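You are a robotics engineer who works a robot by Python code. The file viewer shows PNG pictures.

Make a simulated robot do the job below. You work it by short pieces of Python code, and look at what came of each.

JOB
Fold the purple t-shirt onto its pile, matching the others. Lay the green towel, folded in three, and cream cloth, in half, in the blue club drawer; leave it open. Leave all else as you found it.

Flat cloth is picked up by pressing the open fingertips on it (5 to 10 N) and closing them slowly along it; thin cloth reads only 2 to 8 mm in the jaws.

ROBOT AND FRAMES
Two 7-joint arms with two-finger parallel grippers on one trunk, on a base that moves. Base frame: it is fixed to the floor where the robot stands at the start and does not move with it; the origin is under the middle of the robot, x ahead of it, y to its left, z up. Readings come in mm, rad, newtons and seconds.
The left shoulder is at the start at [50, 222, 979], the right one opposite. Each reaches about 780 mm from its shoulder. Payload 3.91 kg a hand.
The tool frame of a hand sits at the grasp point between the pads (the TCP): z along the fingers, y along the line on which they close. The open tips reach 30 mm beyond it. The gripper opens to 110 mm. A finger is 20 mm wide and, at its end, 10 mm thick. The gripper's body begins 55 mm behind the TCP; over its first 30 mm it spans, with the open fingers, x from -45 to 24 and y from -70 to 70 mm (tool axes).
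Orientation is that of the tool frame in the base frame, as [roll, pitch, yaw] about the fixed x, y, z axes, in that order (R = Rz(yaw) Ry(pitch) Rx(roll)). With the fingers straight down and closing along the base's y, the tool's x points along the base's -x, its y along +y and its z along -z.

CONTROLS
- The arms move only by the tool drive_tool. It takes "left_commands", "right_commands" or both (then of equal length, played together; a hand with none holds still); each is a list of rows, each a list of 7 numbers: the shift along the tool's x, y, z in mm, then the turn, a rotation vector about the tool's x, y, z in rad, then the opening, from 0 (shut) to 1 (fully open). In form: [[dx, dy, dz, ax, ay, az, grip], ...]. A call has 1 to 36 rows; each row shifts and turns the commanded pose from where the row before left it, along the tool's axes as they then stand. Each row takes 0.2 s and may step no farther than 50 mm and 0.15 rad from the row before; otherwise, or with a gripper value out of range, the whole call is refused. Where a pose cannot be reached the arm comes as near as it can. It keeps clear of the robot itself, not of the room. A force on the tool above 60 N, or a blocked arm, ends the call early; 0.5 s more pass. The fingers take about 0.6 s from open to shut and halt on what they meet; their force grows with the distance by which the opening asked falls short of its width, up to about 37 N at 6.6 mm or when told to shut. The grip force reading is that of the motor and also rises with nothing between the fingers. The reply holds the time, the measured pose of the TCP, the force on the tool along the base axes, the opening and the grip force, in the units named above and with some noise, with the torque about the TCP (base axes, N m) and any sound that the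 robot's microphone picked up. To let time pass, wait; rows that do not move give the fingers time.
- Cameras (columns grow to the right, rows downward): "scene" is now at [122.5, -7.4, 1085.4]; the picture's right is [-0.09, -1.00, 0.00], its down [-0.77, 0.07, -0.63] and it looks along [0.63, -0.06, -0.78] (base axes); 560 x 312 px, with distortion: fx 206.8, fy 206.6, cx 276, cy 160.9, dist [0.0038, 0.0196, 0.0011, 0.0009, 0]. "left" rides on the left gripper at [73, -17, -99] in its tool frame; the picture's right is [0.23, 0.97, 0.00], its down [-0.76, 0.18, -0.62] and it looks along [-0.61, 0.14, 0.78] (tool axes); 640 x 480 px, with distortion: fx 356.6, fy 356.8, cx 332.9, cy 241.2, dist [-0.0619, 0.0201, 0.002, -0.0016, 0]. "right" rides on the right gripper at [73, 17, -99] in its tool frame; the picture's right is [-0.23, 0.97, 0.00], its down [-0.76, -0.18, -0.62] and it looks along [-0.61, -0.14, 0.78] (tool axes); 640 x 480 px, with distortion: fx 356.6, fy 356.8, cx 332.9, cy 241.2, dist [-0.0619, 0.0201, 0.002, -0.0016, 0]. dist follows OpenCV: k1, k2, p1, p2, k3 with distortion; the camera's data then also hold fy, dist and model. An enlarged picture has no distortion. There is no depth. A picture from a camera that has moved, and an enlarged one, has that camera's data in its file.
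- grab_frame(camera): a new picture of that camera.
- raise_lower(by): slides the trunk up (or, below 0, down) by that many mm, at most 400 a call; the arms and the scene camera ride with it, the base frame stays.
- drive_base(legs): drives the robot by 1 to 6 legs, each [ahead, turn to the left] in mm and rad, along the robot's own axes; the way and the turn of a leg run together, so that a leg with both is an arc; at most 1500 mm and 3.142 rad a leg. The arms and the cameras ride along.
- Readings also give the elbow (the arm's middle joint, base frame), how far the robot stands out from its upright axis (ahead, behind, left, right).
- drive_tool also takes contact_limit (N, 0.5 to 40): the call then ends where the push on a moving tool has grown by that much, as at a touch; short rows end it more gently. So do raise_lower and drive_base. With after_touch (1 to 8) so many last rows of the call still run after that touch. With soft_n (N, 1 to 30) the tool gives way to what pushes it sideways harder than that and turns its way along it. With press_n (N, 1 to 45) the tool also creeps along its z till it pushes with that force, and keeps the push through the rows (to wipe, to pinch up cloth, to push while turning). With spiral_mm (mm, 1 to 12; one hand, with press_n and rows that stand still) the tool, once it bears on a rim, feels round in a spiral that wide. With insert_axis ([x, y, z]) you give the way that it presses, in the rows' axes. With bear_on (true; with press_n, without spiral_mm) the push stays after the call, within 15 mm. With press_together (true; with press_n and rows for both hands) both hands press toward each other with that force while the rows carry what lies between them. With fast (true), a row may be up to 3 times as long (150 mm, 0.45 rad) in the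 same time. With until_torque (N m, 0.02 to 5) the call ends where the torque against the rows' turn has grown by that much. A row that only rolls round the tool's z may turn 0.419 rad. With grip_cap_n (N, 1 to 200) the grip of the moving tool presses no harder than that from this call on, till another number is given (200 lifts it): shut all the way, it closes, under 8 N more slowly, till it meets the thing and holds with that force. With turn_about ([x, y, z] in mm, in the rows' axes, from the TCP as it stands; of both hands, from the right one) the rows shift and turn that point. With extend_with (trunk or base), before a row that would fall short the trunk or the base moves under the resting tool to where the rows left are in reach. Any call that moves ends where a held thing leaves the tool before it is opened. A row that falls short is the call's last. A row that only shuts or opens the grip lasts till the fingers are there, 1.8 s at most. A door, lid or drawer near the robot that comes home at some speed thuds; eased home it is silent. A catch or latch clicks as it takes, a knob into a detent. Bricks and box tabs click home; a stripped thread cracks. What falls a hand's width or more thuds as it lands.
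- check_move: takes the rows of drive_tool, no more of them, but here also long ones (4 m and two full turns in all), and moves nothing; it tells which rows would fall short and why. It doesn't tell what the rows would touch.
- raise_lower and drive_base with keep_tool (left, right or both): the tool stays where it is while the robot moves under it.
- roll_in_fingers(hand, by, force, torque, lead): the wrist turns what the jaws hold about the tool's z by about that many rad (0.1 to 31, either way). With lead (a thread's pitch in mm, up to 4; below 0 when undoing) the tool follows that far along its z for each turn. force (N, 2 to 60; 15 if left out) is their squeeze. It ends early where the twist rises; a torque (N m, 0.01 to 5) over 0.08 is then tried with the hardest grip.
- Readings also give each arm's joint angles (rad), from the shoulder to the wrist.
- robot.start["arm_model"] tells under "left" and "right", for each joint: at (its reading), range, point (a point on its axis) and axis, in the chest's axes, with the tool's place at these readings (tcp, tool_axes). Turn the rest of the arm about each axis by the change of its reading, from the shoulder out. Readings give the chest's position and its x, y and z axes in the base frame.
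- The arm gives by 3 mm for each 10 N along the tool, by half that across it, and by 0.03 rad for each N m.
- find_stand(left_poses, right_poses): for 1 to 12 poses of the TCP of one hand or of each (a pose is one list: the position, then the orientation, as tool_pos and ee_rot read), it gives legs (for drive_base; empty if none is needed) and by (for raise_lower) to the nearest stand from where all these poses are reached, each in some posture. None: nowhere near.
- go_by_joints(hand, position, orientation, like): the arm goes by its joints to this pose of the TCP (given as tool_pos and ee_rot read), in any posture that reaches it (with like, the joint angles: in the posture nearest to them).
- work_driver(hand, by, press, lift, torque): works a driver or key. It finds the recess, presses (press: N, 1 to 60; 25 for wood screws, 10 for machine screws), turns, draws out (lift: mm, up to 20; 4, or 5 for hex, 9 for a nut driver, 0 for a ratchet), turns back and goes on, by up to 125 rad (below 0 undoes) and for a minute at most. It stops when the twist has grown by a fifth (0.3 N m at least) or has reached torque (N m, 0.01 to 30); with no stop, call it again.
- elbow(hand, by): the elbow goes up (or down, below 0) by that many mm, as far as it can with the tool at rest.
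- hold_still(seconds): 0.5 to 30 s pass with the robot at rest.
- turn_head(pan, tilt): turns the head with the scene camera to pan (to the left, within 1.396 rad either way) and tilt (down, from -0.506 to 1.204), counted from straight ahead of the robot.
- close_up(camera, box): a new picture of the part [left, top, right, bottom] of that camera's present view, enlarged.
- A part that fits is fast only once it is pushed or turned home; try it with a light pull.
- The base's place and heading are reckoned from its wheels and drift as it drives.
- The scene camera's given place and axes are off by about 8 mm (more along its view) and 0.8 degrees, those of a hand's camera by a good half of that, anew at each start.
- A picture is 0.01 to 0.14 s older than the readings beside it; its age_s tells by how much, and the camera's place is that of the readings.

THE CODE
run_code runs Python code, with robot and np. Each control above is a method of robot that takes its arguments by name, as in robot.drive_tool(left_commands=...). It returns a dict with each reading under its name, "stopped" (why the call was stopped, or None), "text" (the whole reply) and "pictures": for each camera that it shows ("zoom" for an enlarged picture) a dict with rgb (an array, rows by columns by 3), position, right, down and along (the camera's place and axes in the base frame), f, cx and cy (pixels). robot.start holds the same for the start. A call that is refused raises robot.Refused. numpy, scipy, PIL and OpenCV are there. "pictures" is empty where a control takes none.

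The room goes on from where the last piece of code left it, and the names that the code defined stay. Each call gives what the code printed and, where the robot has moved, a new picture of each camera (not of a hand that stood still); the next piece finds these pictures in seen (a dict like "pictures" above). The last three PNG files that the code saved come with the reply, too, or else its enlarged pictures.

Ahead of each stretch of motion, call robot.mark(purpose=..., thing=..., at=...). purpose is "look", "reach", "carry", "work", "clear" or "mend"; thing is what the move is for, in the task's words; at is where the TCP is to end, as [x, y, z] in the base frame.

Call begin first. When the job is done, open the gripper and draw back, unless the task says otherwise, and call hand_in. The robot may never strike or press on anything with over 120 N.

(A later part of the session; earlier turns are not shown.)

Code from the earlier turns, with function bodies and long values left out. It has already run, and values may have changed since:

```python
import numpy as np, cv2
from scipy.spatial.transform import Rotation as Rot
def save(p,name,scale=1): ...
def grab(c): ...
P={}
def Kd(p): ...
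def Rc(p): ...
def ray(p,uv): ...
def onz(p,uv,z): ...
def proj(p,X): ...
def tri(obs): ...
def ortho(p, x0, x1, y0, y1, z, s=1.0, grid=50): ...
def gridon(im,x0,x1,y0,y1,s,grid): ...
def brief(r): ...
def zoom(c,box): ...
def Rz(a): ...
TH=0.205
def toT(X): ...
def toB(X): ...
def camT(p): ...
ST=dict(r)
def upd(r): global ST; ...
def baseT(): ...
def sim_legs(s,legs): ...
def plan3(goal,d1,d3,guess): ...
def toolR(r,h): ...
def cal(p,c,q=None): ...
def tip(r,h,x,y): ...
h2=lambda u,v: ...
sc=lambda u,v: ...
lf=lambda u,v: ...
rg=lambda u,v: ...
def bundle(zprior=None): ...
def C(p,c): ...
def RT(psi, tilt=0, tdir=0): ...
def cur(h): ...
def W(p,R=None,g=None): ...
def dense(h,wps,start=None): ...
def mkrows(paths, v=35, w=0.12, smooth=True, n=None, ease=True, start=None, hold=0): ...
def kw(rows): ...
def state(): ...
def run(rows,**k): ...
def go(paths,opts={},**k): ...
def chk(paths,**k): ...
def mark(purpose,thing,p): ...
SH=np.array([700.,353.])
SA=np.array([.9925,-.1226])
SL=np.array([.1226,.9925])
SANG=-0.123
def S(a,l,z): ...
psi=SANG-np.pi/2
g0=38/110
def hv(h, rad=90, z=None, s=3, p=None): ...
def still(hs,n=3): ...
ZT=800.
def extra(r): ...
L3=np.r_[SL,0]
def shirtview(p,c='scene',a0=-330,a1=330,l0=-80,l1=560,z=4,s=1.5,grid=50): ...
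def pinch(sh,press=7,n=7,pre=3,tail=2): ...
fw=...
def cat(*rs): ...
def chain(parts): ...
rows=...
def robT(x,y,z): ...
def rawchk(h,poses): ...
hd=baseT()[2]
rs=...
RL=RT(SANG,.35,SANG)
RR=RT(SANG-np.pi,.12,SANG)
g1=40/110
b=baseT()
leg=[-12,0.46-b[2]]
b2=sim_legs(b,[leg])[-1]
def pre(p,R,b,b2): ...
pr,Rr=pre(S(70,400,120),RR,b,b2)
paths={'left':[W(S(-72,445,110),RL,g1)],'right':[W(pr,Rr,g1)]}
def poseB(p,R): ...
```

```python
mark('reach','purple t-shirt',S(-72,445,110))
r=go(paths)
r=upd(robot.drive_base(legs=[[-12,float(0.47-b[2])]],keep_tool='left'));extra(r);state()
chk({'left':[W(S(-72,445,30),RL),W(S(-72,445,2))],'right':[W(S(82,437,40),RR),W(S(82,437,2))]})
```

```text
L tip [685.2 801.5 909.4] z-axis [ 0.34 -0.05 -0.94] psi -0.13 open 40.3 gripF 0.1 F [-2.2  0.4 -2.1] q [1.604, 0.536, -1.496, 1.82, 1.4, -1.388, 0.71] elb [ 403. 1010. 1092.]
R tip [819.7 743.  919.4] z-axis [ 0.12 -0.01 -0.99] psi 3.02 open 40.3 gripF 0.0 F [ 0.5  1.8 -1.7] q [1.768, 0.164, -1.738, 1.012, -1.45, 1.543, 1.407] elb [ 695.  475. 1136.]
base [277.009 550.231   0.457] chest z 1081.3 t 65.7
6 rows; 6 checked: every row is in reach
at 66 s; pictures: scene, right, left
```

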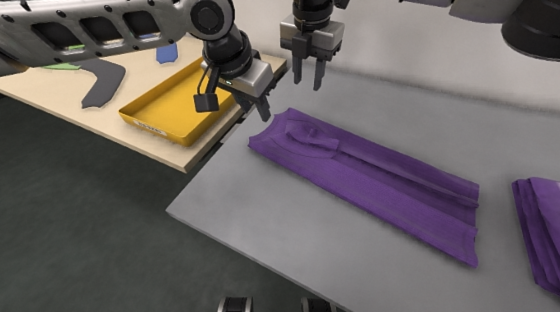

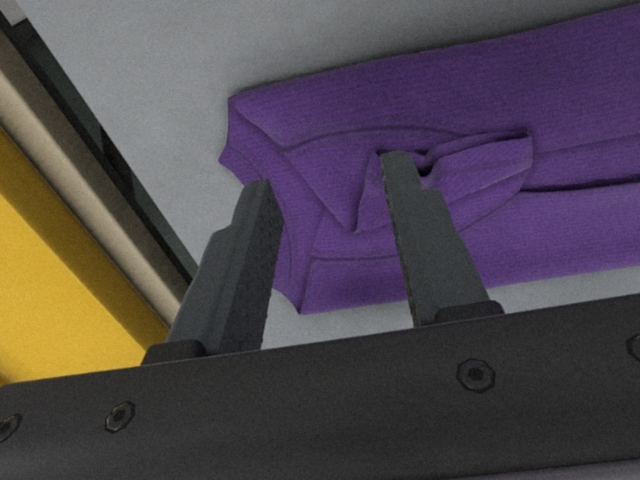

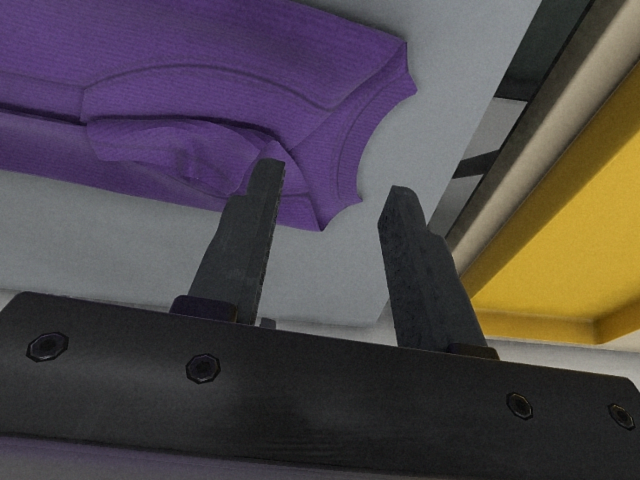

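```python
P['l8']=seen['left'];P['r8']=seen['right'];P['s8']=seen['scene']
save(np.hstack([shirtview(seen['left'],'left',-140,140,330,540,z=5,s=2.6,grid=20),shirtview(seen['right'],'right',-140,140,330,540,z=5,s=2.6,grid=20)]),'a.png')
P['z']=zoom('scene',[230,90,540,280]);save(shirtview(P['z'],a0=-200,a1=200),'b.png')
```

```text
at 66 s; pictures: a.png, b.png
```

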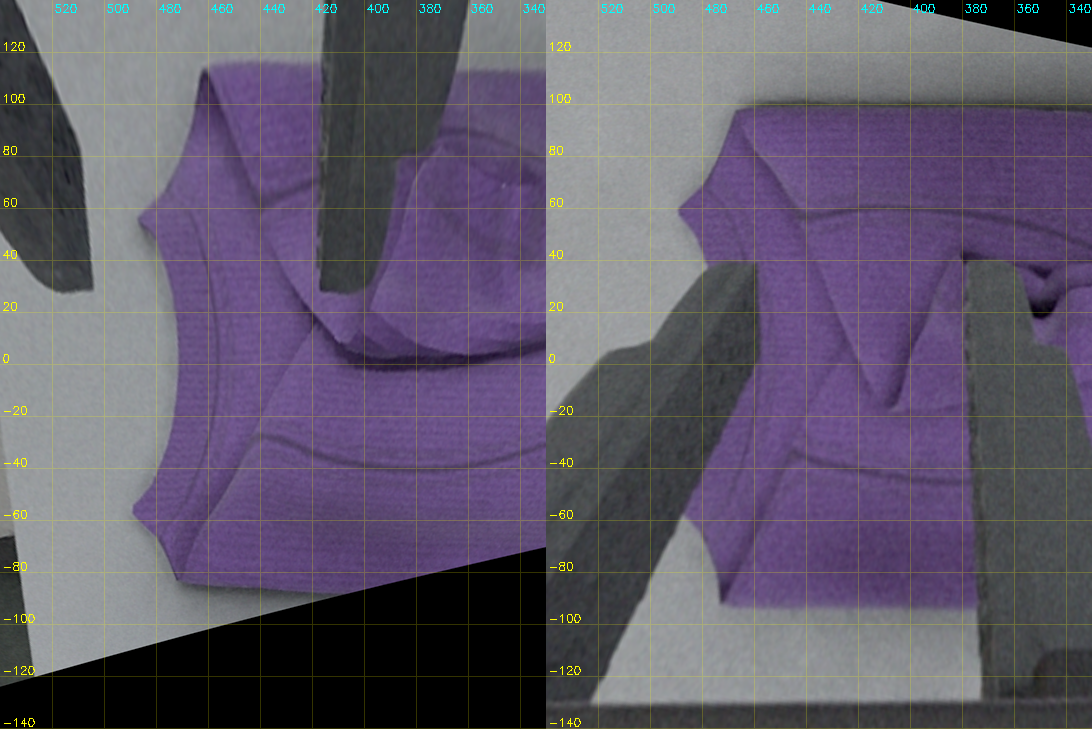

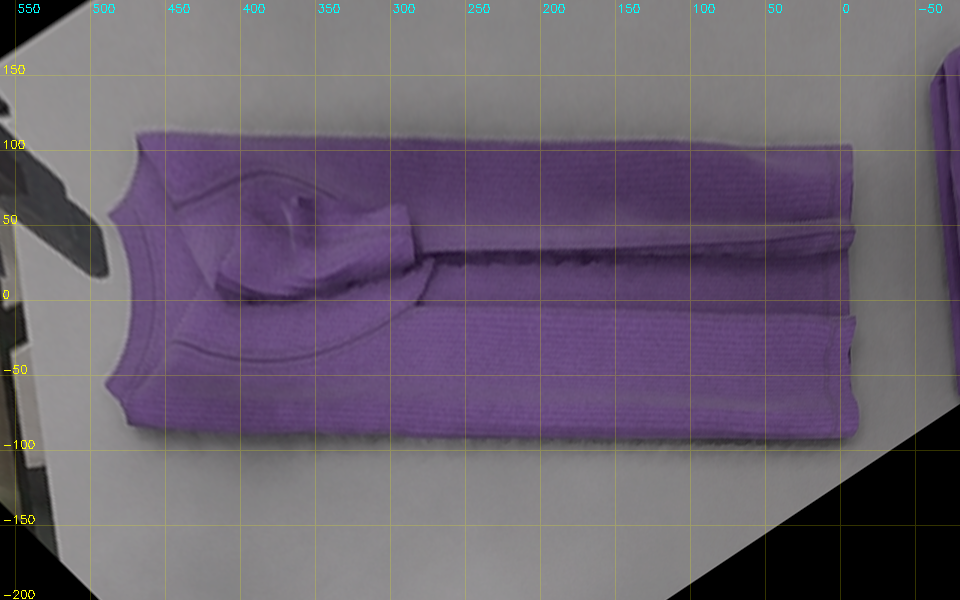

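```python
RL=RT(SANG,.25,SANG);RR=RT(SANG-np.pi,.1,SANG);g1=38/110
mark('reach','purple t-shirt',S(-65,440,4))
go({'left':[W(S(-66,441,45),RL,g1),W(S(-65,440,13))],'right':[W(S(82,430,50),RR,g1),W(S(84,432,12))]},v=25)
r=run(still(['left','right'],4),press_n=7);state()
save(np.hstack([hv('left'),hv('right')]),'a.png')
```

```text
> left_mean force: [-0.03, -1.74, 0.91]
   > right_mean force: [0.83, 0.73, 1.95]
L tip [691.2 797.3 806.7] z-axis [ 0.25 -0.03 -0.97] psi -0.12 open 37.4 gripF 0.1 F [-1.2 -1.5  1.9] q [1.431, 0.456, -1.597, 1.691, 1.274, -1.299, 0.688] elb [ 419.  994. 1043.]
R tip [836.7 771.3 805. ] z-axis [ 0.1  -0.01 -0.99] psi 3.02 open 37.4 gripF 0.0 F [1.1 0.6 3.9] q [1.539, -0.01, -1.794, 0.677, -1.517, 1.375, 1.272] elb [ 677.  524. 1067.]
base [277.009 550.231   0.457] chest z 1081.4 t 68.7
at 69 s; pictures: scene, right, left, a.png
```

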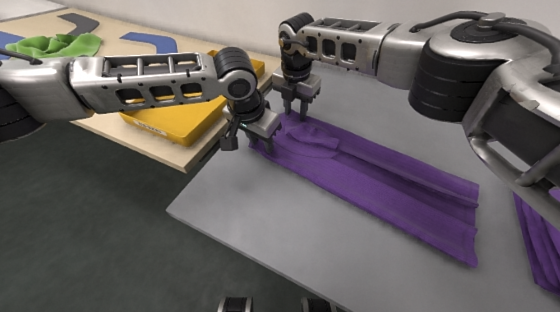

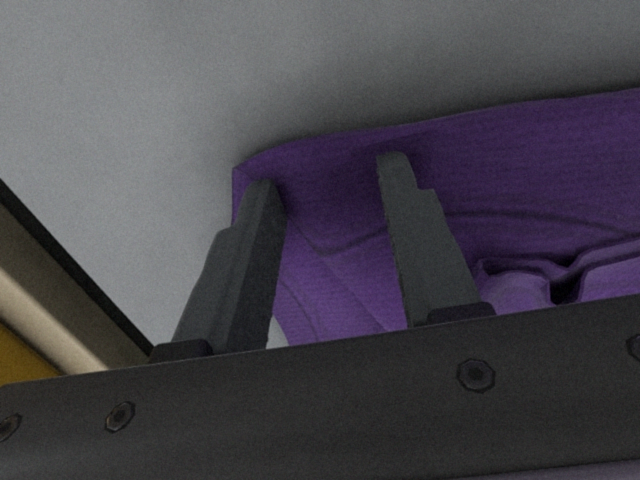

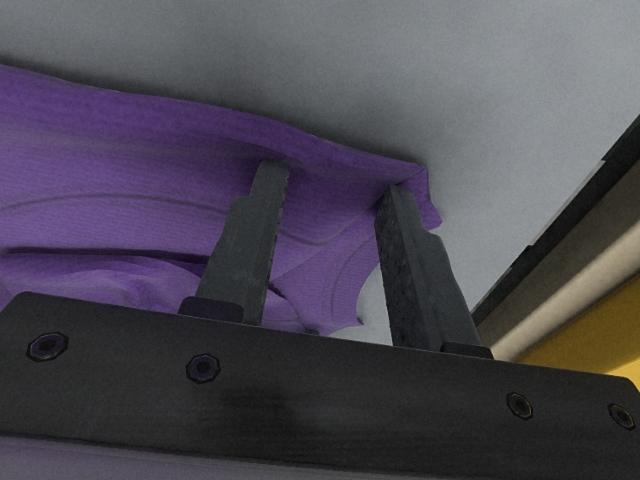

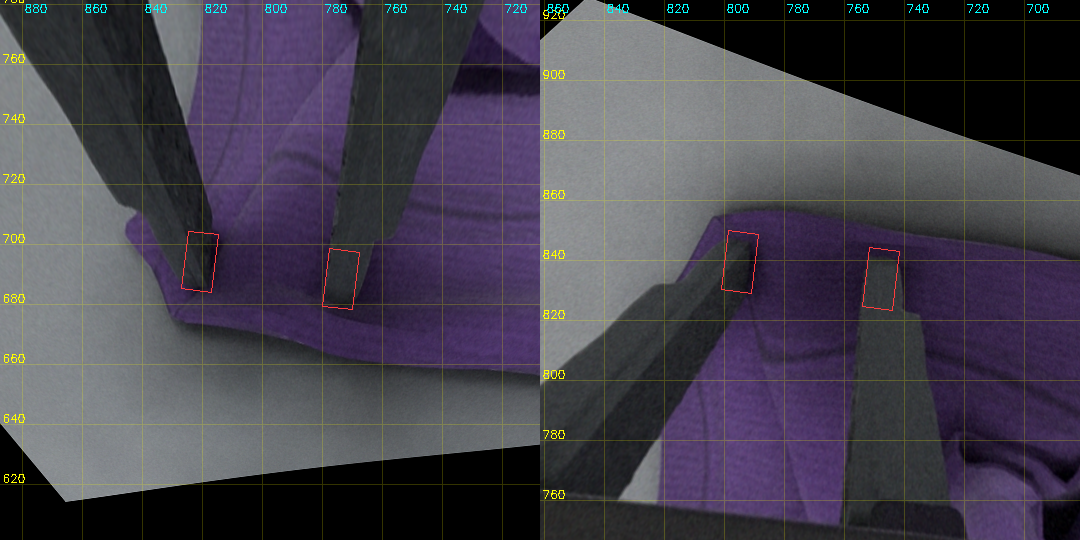

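```python
r=pinch({'left':-L3*16,'right':-L3*16},pre=5);state()
if ST['left_opening']>5 and ST['right_opening']>5:
    mark('work','purple t-shirt',S(-67,236,176))
    r=go({'left':[W(S(-66,416,20)),W(S(-67,362,72)),W(S(-67,300,130)),W(S(-68,238,176))],
          'right':[W(S(84,408,20)),W(S(84,356,70)),W(S(83,296,126)),W(S(82,236,171))]},v=26);state()
P['z']=zoom('scene',[230,30,560,280]);save(P['z'],'a.png',2)
```

```text
> left_mean force: [-0.58, 2.45, 6.79]
   > right_mean force: [0.78, 1.88, 7.29]
L tip [690.6 782.5 806.1] z-axis [ 0.25 -0.03 -0.97] psi -0.12 open 5.0 gripF 5.6 F [0.2 2.5 7. ] q [1.428, 0.421, -1.597, 1.698, 1.255, -1.312, 0.737] elb [ 427.  986. 1041.]
R tip [835.  756.3 804.7] z-axis [ 0.1  -0.01 -0.99] psi 3.02 open 3.6 gripF 36.8 F [1.1 1.6 6.4] q [1.552, 0.066, -1.798, 0.801, -1.522, 1.368, 1.323] elb [ 688.  504. 1071.]
base [277.009 550.231   0.457] chest z 1081.3 t 71.7
at 72 s; pictures: scene, right, left, a.png
```

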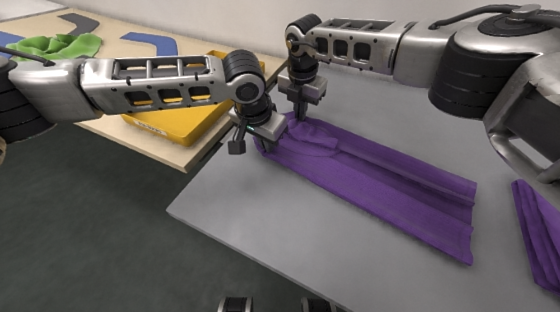

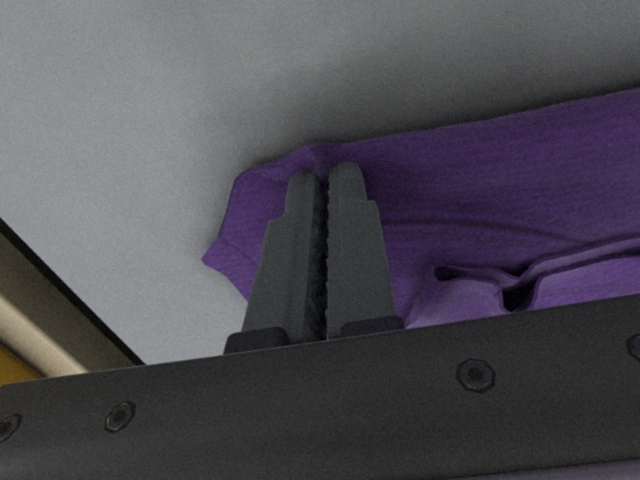

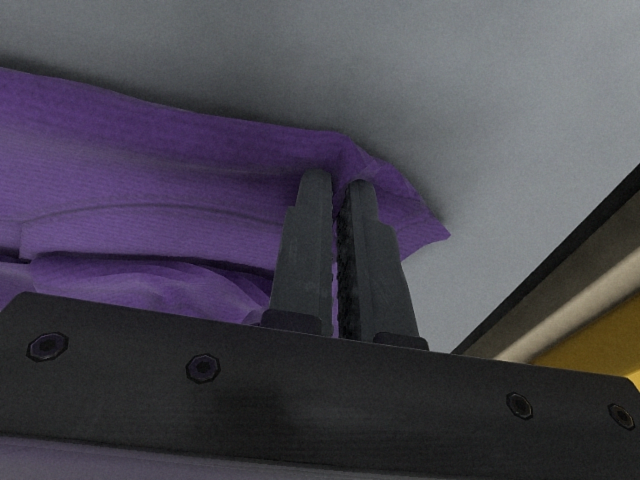

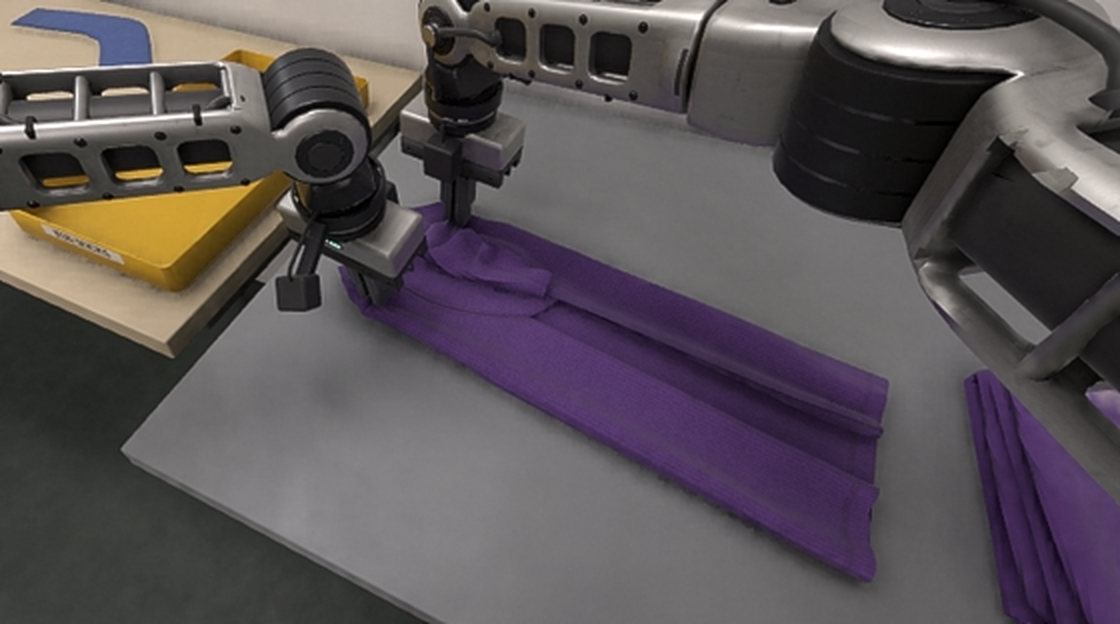

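```python
zl=zoom('left',[250,90,470,255]);zr=zoom('right',[190,110,410,275])
def br(p,g=.6): return (255*((p['rgb'] if isinstance(p,dict) else p)/255.)**g).astype('u1')
save(np.hstack([br(zl),br(zr)]),'a.png')
save(np.hstack([hv('left'),hv('right')]),'b.png')
zs=zoom('scene',[235,95,345,165]);save(br(zs,.8),'c.png',2)
```

```text
at 72 s; pictures: a.png, b.png, c.png
```

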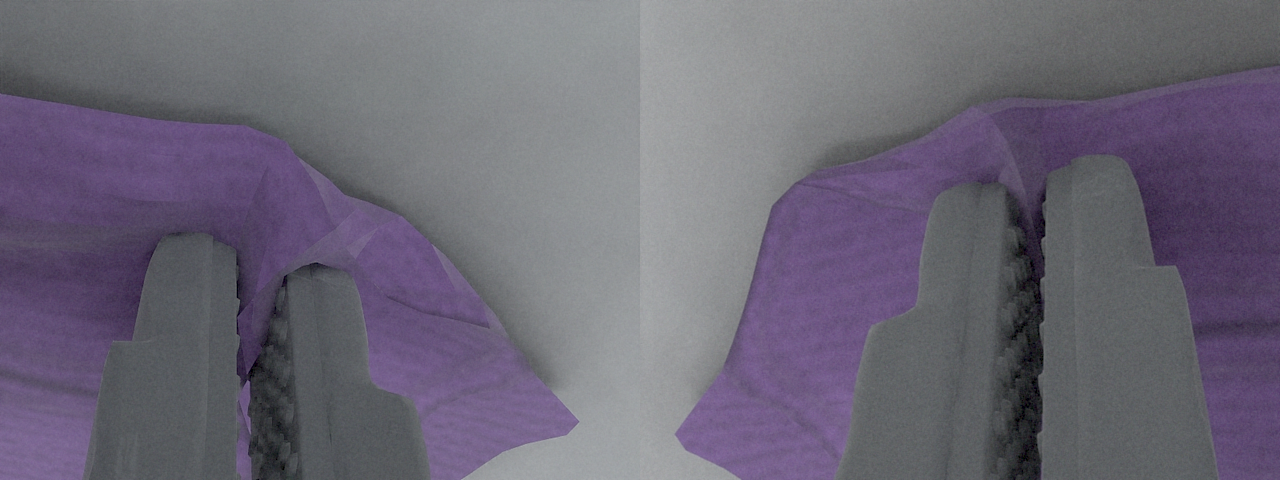

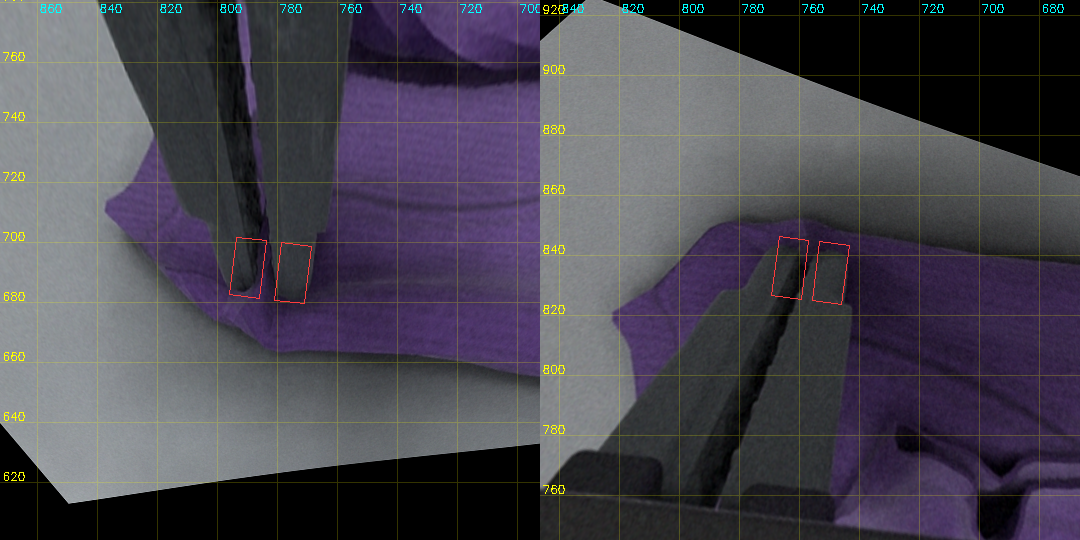

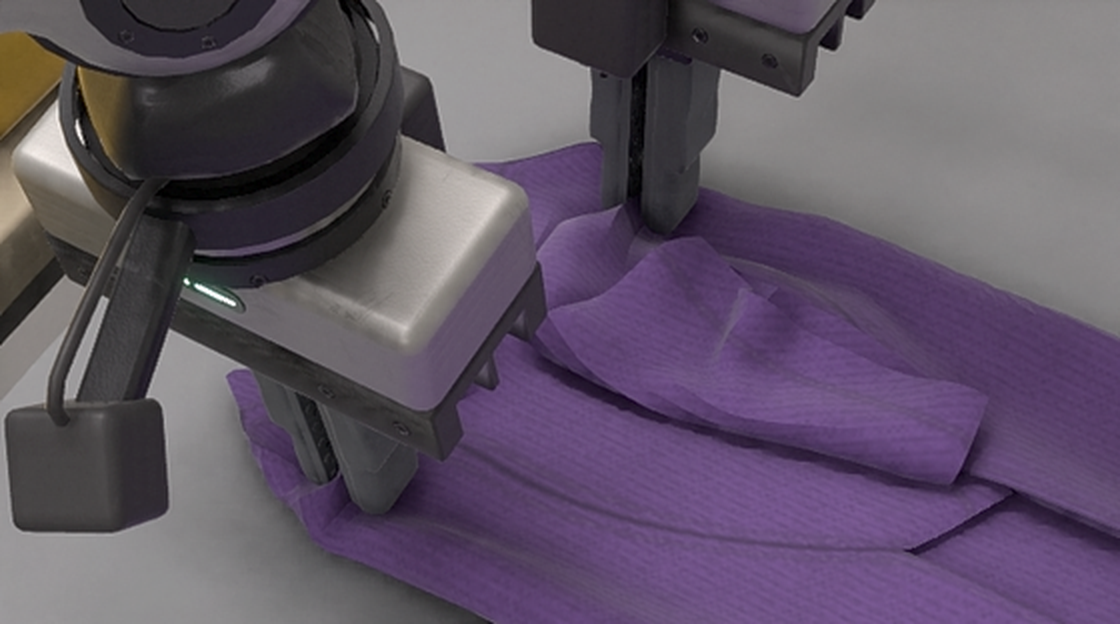

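```python
up={'left':[W(S(-66,421,25)),W(S(-66,405,120)),W(S(-66,398,250))],'right':[W(S(84,413,25)),W(S(84,400,116)),W(S(82,394,244),RT(SANG-np.pi,.15,SANG))]}
dn={'left':[W(S(-67,375,212)),W(S(-67,320,160)),W(S(-67,250,92)),W(S(-67,178,26))],'right':[W(S(82,373,206)),W(S(82,320,156)),W(S(82,252,90)),W(S(82,184,26),RT(SANG-np.pi,0))]}
chk({h:up[h]+dn[h] for h in up},v=26)
mark('work','purple t-shirt',S(-67,178,26))
r=go(up,v=26);state()
P['z']=zoom('scene',[200,0,560,280]);save(br(P['z'],.8),'a.png',2)
```

```text
24 rows; 24 checked: every row is in reach
L tip [ 684.7  755.2 1046.8] z-axis [ 0.25 -0.03 -0.97] psi -0.12 open 3.2 gripF 36.7 F [ 0.2  1.9 -0.2] q [1.834, 0.305, -1.316, 1.566, 1.658, -1.71, 0.717] elb [ 442.  958. 1162.]
R tip [ 830.1  733.5 1040.1] z-axis [ 0.15 -0.02 -0.99] psi 3.02 open 3.6 gripF 36.9 F [ 0.2  0.6 -1.3] q [1.948, 0.101, -1.667, 0.81, -1.407, 1.749, 1.278] elb [ 674.  486. 1190.]
base [277.009 550.231   0.457] chest z 1081.8 t 74.8
at 75 s; pictures: scene, right, left, a.png
```

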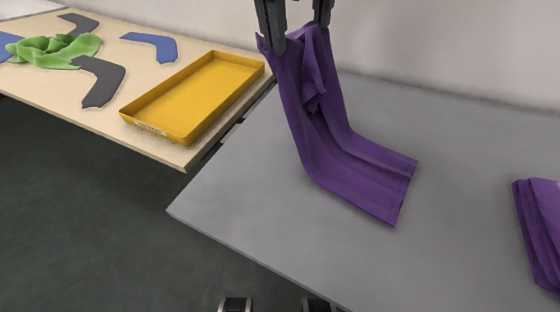

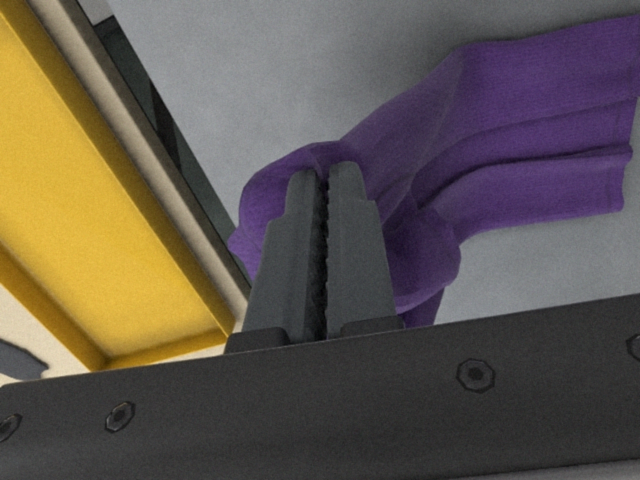

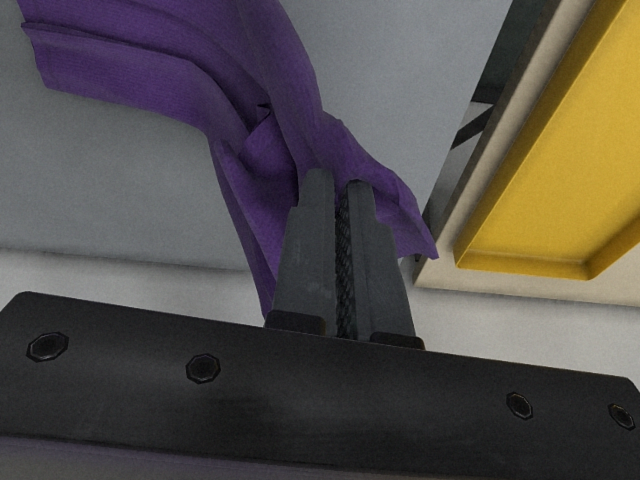

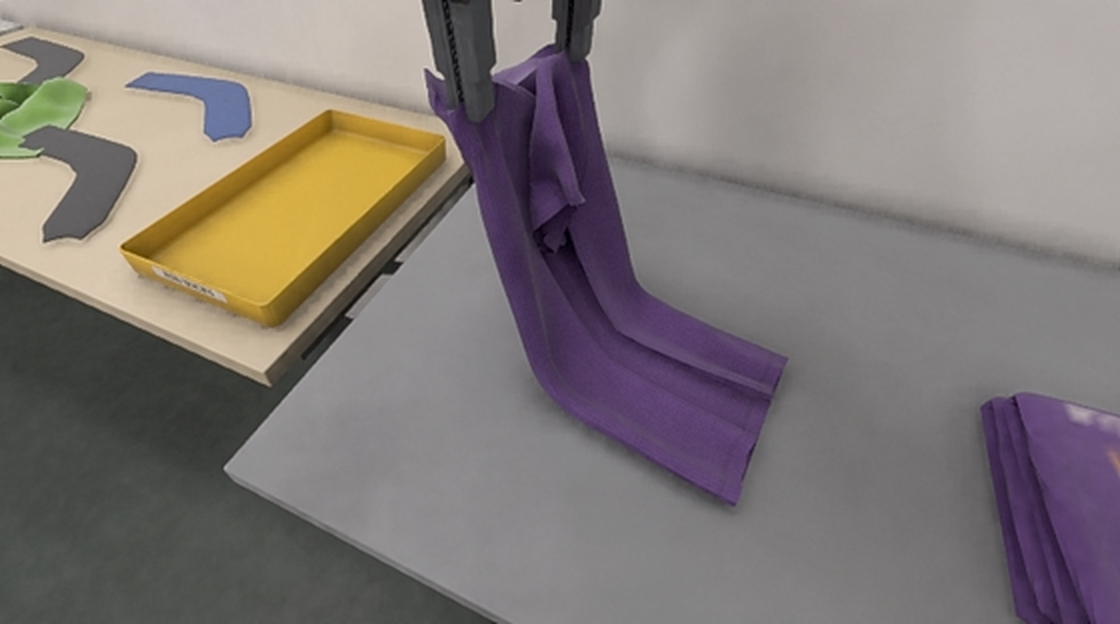

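```python
def toS(X):
    X=np.array(X,float).reshape(-1,3);return np.c_[(X[:,:2]-SH)@SA,(X[:,:2]-SH)@SL,X[:,2]-ZT]
hem=toS(onz(C(P['z'],'scene'),[h2(737,504),h2(788,359)],ZT+4));print(hem)
lh=hem[:,1].mean()
dn={'left':[W(S(-67,lh+218,214)),W(S(-67,lh+160,163)),W(S(-67,lh+85,95)),W(S(-67,lh+12,26))],'right':[W(S(83,lh+216,208)),W(S(83,lh+160,158)),W(S(83,lh+88,92)),W(S(83,lh+18,26),RT(SANG-np.pi,0))]}
chk(dn,v=26)
```

```text
[[-90.228 112.912   4.   ]
 [101.48  108.41    4.   ]]
16 rows; 16 checked: every row is in reach
at 75 s; pictures: scene
```

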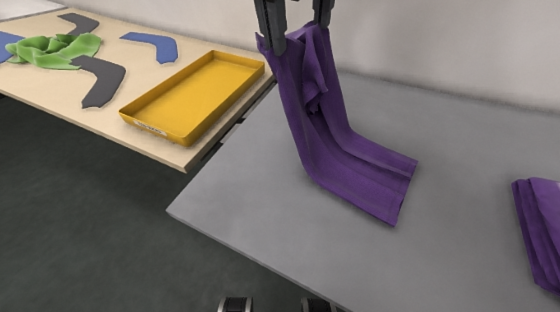

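```python
dn={'left':[W(S(-67,lh+212,217)),W(S(-67,lh+150,166)),W(S(-67,lh+75,96)),W(S(-67,lh+2,24))],'right':[W(S(83,lh+210,211)),W(S(83,lh+151,161)),W(S(83,lh+79,93)),W(S(83,lh+9,24),RT(SANG-np.pi,0))]}
chk(dn,v=26)
mark('work','purple t-shirt',S(-67,lh+2,24))
r=go(dn,v=26);state()
P['z']=zoom('scene',[230,70,560,280]);save(br(P['z'],.8),'a.png',2)
```

```text
17 rows; 17 checked: left hand would fall short: row 17 (row 17: joint 2 at its end (1 is at the shoulder); short by 7.0 mm and 0.0 rad; no clear posture reaches the last pose from here; it does with the tool turned by [-0.244, -0.017, -0.07] rad about the base axes; with extend_with the robot looks for a place from which the rows are in reach)
   > left hand out of reach, approached as far as the arm can: row 17 (row 17: joint 2 at its end (1 is at the shoulder); short by 7.0 mm and 0.0 rad)
L tip [647.7 478.7 828.3] z-axis [ 0.25 -0.03 -0.97] psi -0.12 open 3.2 gripF 37.2 F [ 0.8  0.1 -1.5] q [1.342, -0.41, -1.55, 1.428, 1.107, -1.571, 1.239] elb [ 516.  763. 1023.]
R tip [796.8 461.6 823.1] z-axis [ 0.  0. -1.] psi 3.02 open 3.6 gripF 37.2 F [0.5 0.7 1. ] q [1.691, 1.107, -1.852, 1.829, -1.564, 1.389, 1.295] elb [ 668.  208. 1095.]
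base [277.009 550.231   0.457] chest z 1082.1 t 79.3
at 79 s; pictures: scene, right, left, a.png
```

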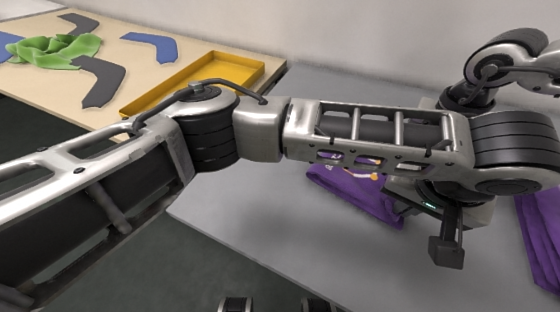

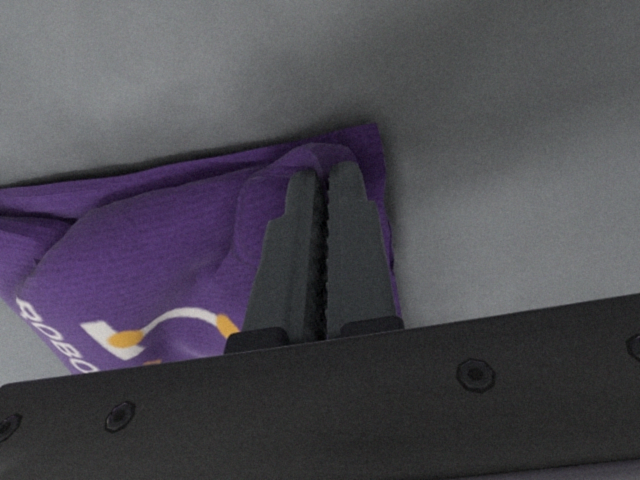

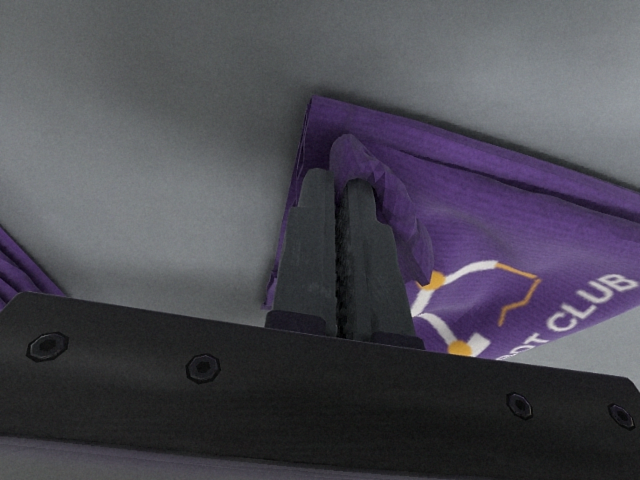

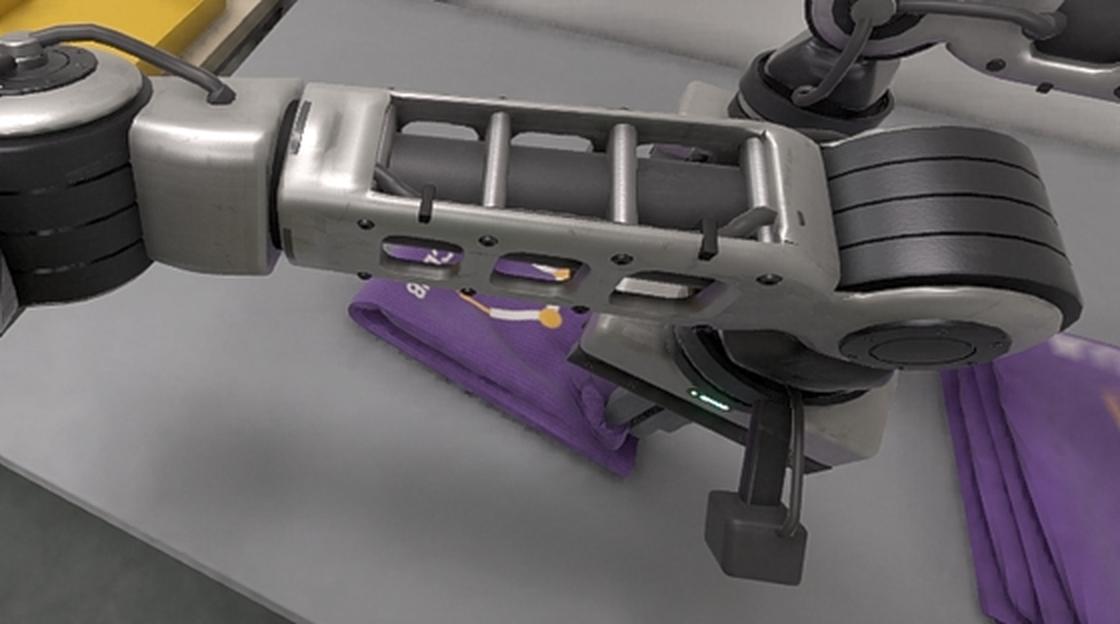

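```python
def lean(R,t,d): return Rot.from_rotvec(np.array([np.sin(d),-np.cos(d),0])*t).as_matrix()@R
LD=SANG+np.pi/2
RRv=RT(SANG-np.pi)
parts=[({'left':[W(None,None,.2)],'right':[W(None,None,.2)]},dict(n=2)),
({'left':[W(S(-67,lh-18,22),lean(RL,.15,LD+np.pi),.22),W(S(-67,lh-52,28),lean(RL,.32,LD+np.pi),.25),W(S(-67,lh-10,105),lean(RL,.15,LD+np.pi),.3),W(S(-67,lh+165,110),RL,.4)],
  'right':[W(S(83,lh-15,21),lean(RRv,.1,LD+np.pi),.22),W(S(83,lh-52,27),lean(RRv,.25,LD+np.pi),.25),W(S(83,lh-10,105),lean(RRv,.1,LD+np.pi),.3),W(S(83,lh+165,110),RR,.4)]},dict(v=26))]
rows=chain(parts);t=robot.check_move(**kw(rows))['text'];print(t[:400])
if 'every row is in reach' in t:
    mark('clear','purple t-shirt',S(-67,lh+165,110))
    r=run(rows);state()
    P['z']=zoom('scene',[230,70,560,280]);save(br(P['z'],.8),'a.png',2)
    save(np.hstack([shirtview(seen['left'],'left',-140,140,40,360,z=12,s=2,grid=20),shirtview(seen['right'],'right',-140,140,40,360,z=12,s=2,grid=20)]),'b.png')
```

```text
every row is in reach
L tip [667.7 635.7 909.7] z-axis [ 0.24 -0.03 -0.97] psi -0.12 open 43.6 gripF 0.1 F [ 0.3 -0.8  1.3] q [1.471, 0.042, -1.339, 1.714, 1.29, -1.686, 1.035] elb [ 494.  896. 1057.]
R tip [816.4 616.4 910. ] z-axis [ 0.1  -0.01 -1.  ] psi 3.02 open 42.5 gripF 0.0 F [ 0.9 -0.7 -0.1] q [1.798, 0.616, -1.747, 1.525, -1.48, 1.525, 1.468] elb [ 712.  342. 1135.]
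base [277.107 550.211   0.457] chest z 1081.3 t 84.1
at 84 s; pictures: scene, right, left, a.png, b.png
```

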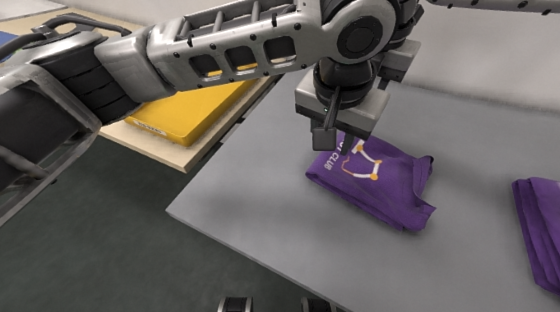

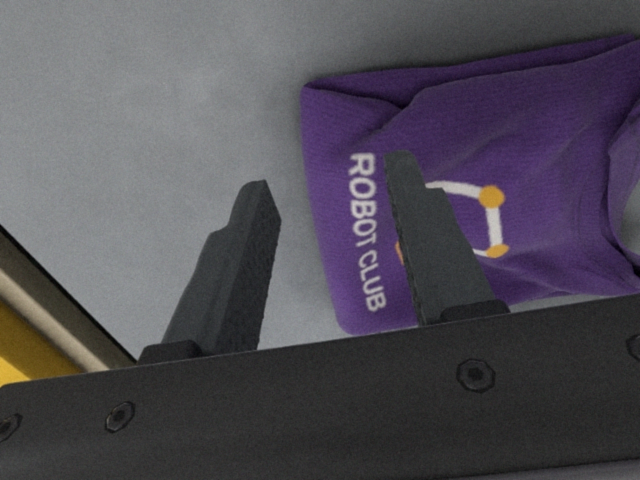

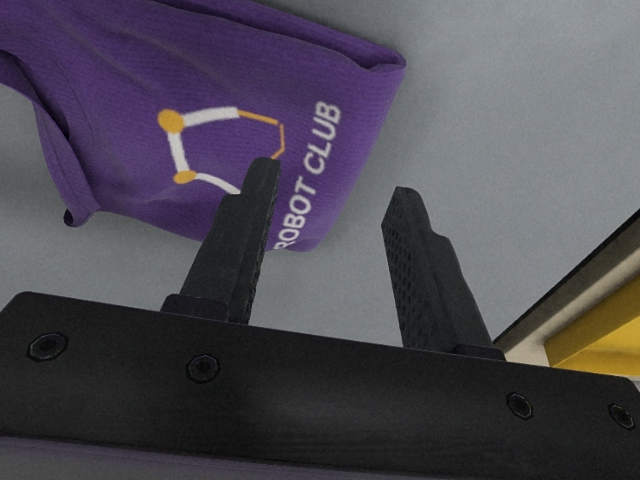

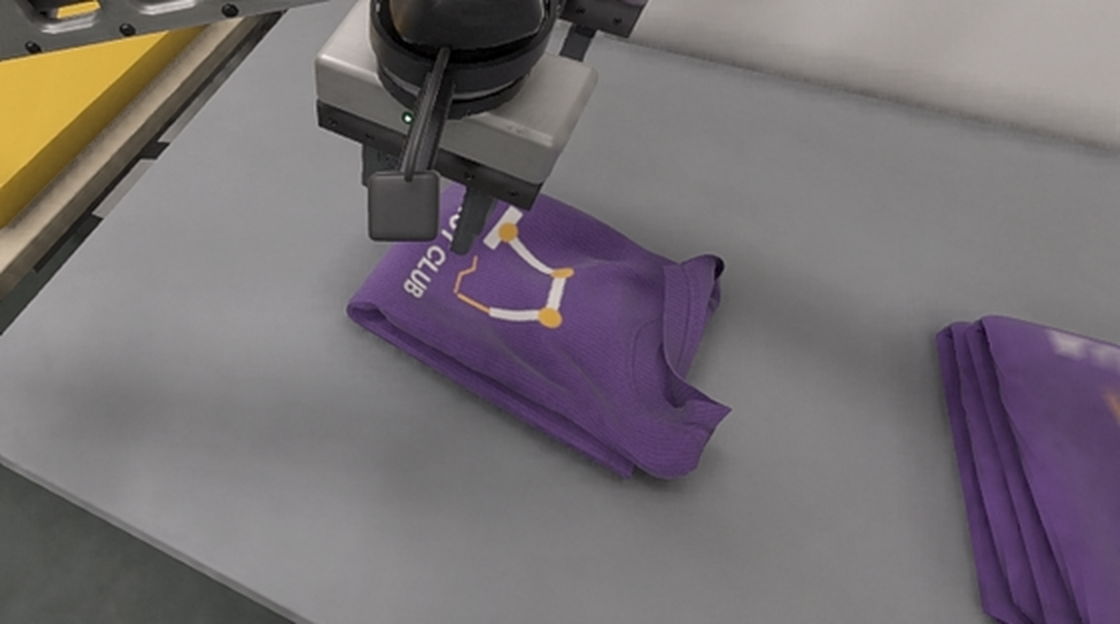

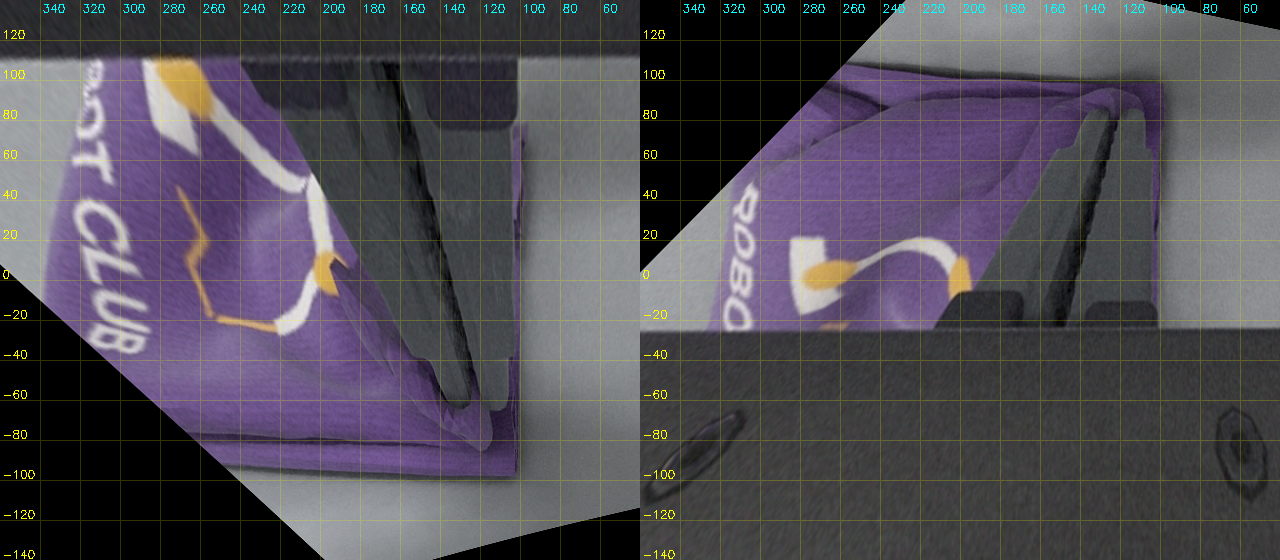

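```python
P['l9']=seen['left'];P['r9']=seen['right'];P['s9']=P['z']
cl,cr,cs=C(seen['left'],'left'),C(seen['right'],'right'),C(P['z'],'scene')
for name,obs in dict(o1=[(cl,(170,120)),(cr,(498,250)),(cs,h2(550,317))],o2=[(cl,(184,177)),(cr,(491,197)),(cs,h2(562,274))],B=[(cl,(339,108)),(cr,(368,309)),(cs,h2(404,292))],corner=[(cl,(406,66)),(cs,h2(347,311))],c2=[(cr,(302,86)),(cl,(311,249))]).items():
    X,e=tri(obs);print(name,toS(X),np.round(e,1))
save(np.hstack([shirtview(seen['left'],'left',-140,140,40,360,z=14,s=2,grid=20),shirtview(seen['right'],'right',-140,140,40,360,z=14,s=2,grid=20)]),'b.png')
zl=zoom('left',[0,0,440,330]);zr=zoom('right',[260,20,640,350]);save(np.hstack([br(zl)[:480],br(zr)[:480]]),'a.png')
zs=zoom('scene',[295,125,455,240]);save(br(zs,.7),'c.png',2)
```

```text
o1 [[-23.031 182.887  30.067]] [1.2 0.7 0.5]
o2 [[ 20.163 187.897  31.239]] [1.8 1.3 0.9]
B [[-58.049 278.769  30.507]] [2.1 2.2 1.9]
corner [[-71.9   313.553  -7.465]] [0.4 0.4]
c2 [[105.487 289.611  10.892]] [0.8 0.8]
at 84 s; pictures: b.png, a.png, c.png
```

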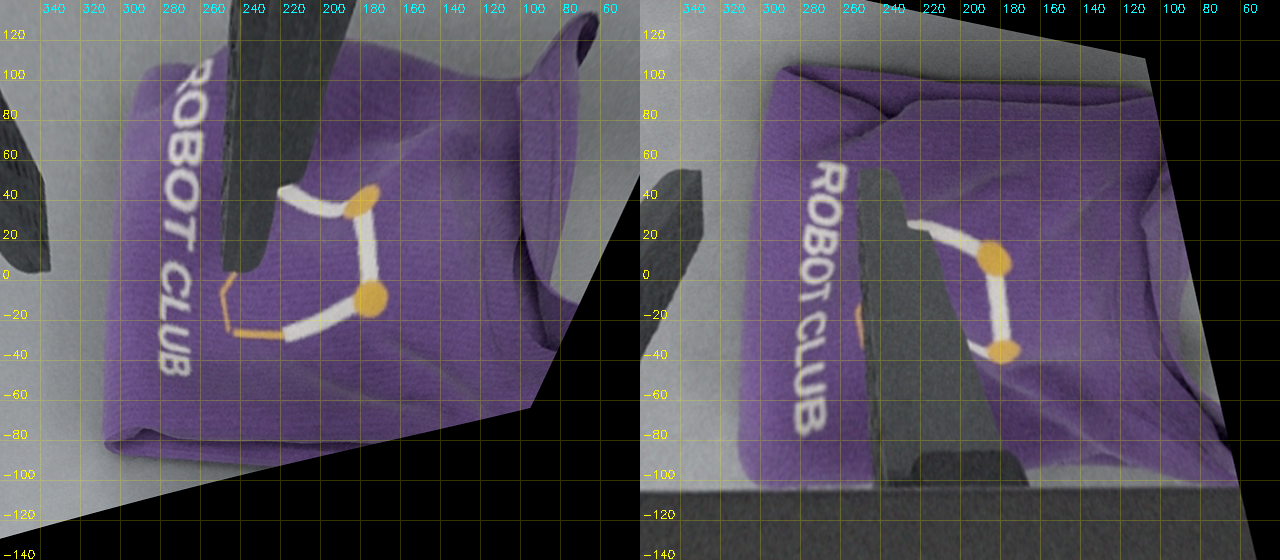

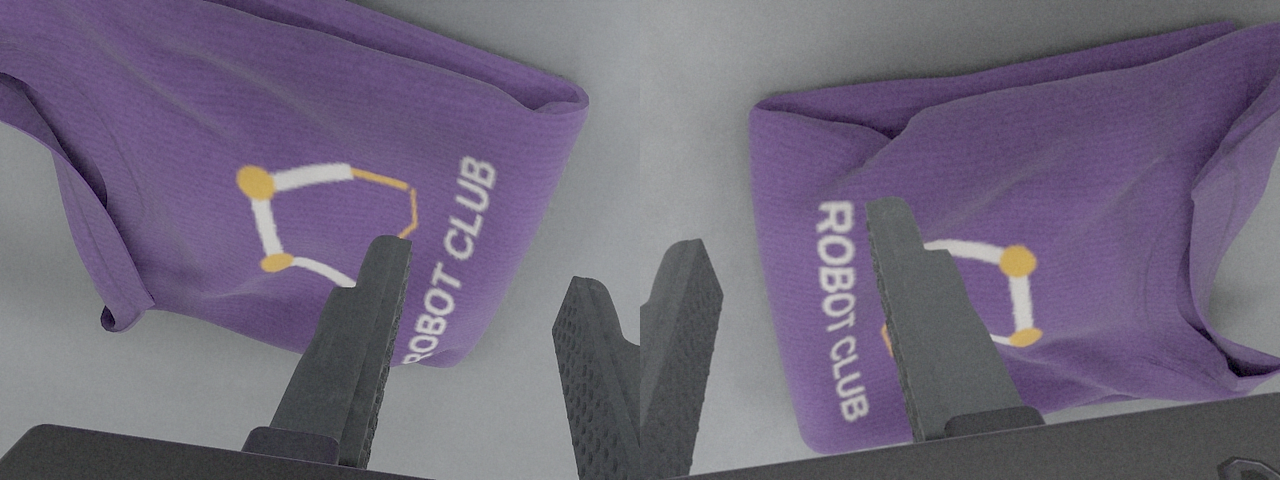

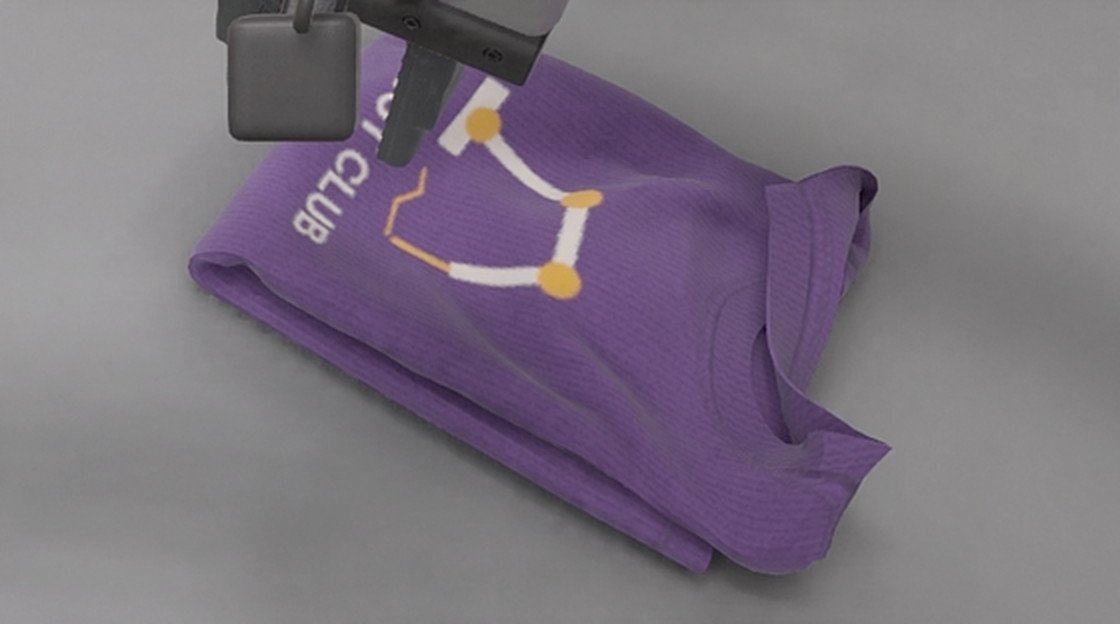

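```python
g2=44/110
RL=RT(SANG-.08,.22,SANG-.08);RR=RT(SANG-.08-np.pi,0.0,SANG-.08)
pth={'left':[W(S(-62,277,55),RL,g2),W(S(-62,277,16))],'right':[W(S(81,262,55),RR,g2),W(S(81,262,16))]}
chk(pth)
mark('reach','purple t-shirt',S(-62,277,8))
go(pth,v=20)
r=run(still(['left','right'],6),press_n=8);state()
save(np.hstack([hv('left',z=ZT+8),hv('right',z=ZT+8)]),'a.png')
```

```text
5 rows; 5 checked: every row is in reach
   > left_mean force: [-1.67, -0.32, 4.25]
   > right_mean force: [-0.22, 0.12, 4.19]
L tip [673.3 634.5 811. ] z-axis [ 0.22 -0.04 -0.98] psi -0.20 open 43.6 gripF 0.0 F [-1.8  0.2  6.4] q [1.306, 0.051, -1.489, 1.655, 1.134, -1.525, 0.916] elb [ 484.  894. 1005.]
R tip [812.3 603.6 809.4] z-axis [ 0.01  0.   -1.  ] psi 2.93 open 42.5 gripF 0.2 F [-0.6  0.3  7. ] q [1.604, 0.646, -1.792, 1.492, -1.532, 1.367, 1.506] elb [ 716.  336. 1085.]
base [277.009 550.231   0.457] chest z 1081.6 t 87.4
at 87 s; pictures: scene, right, left, a.png
```

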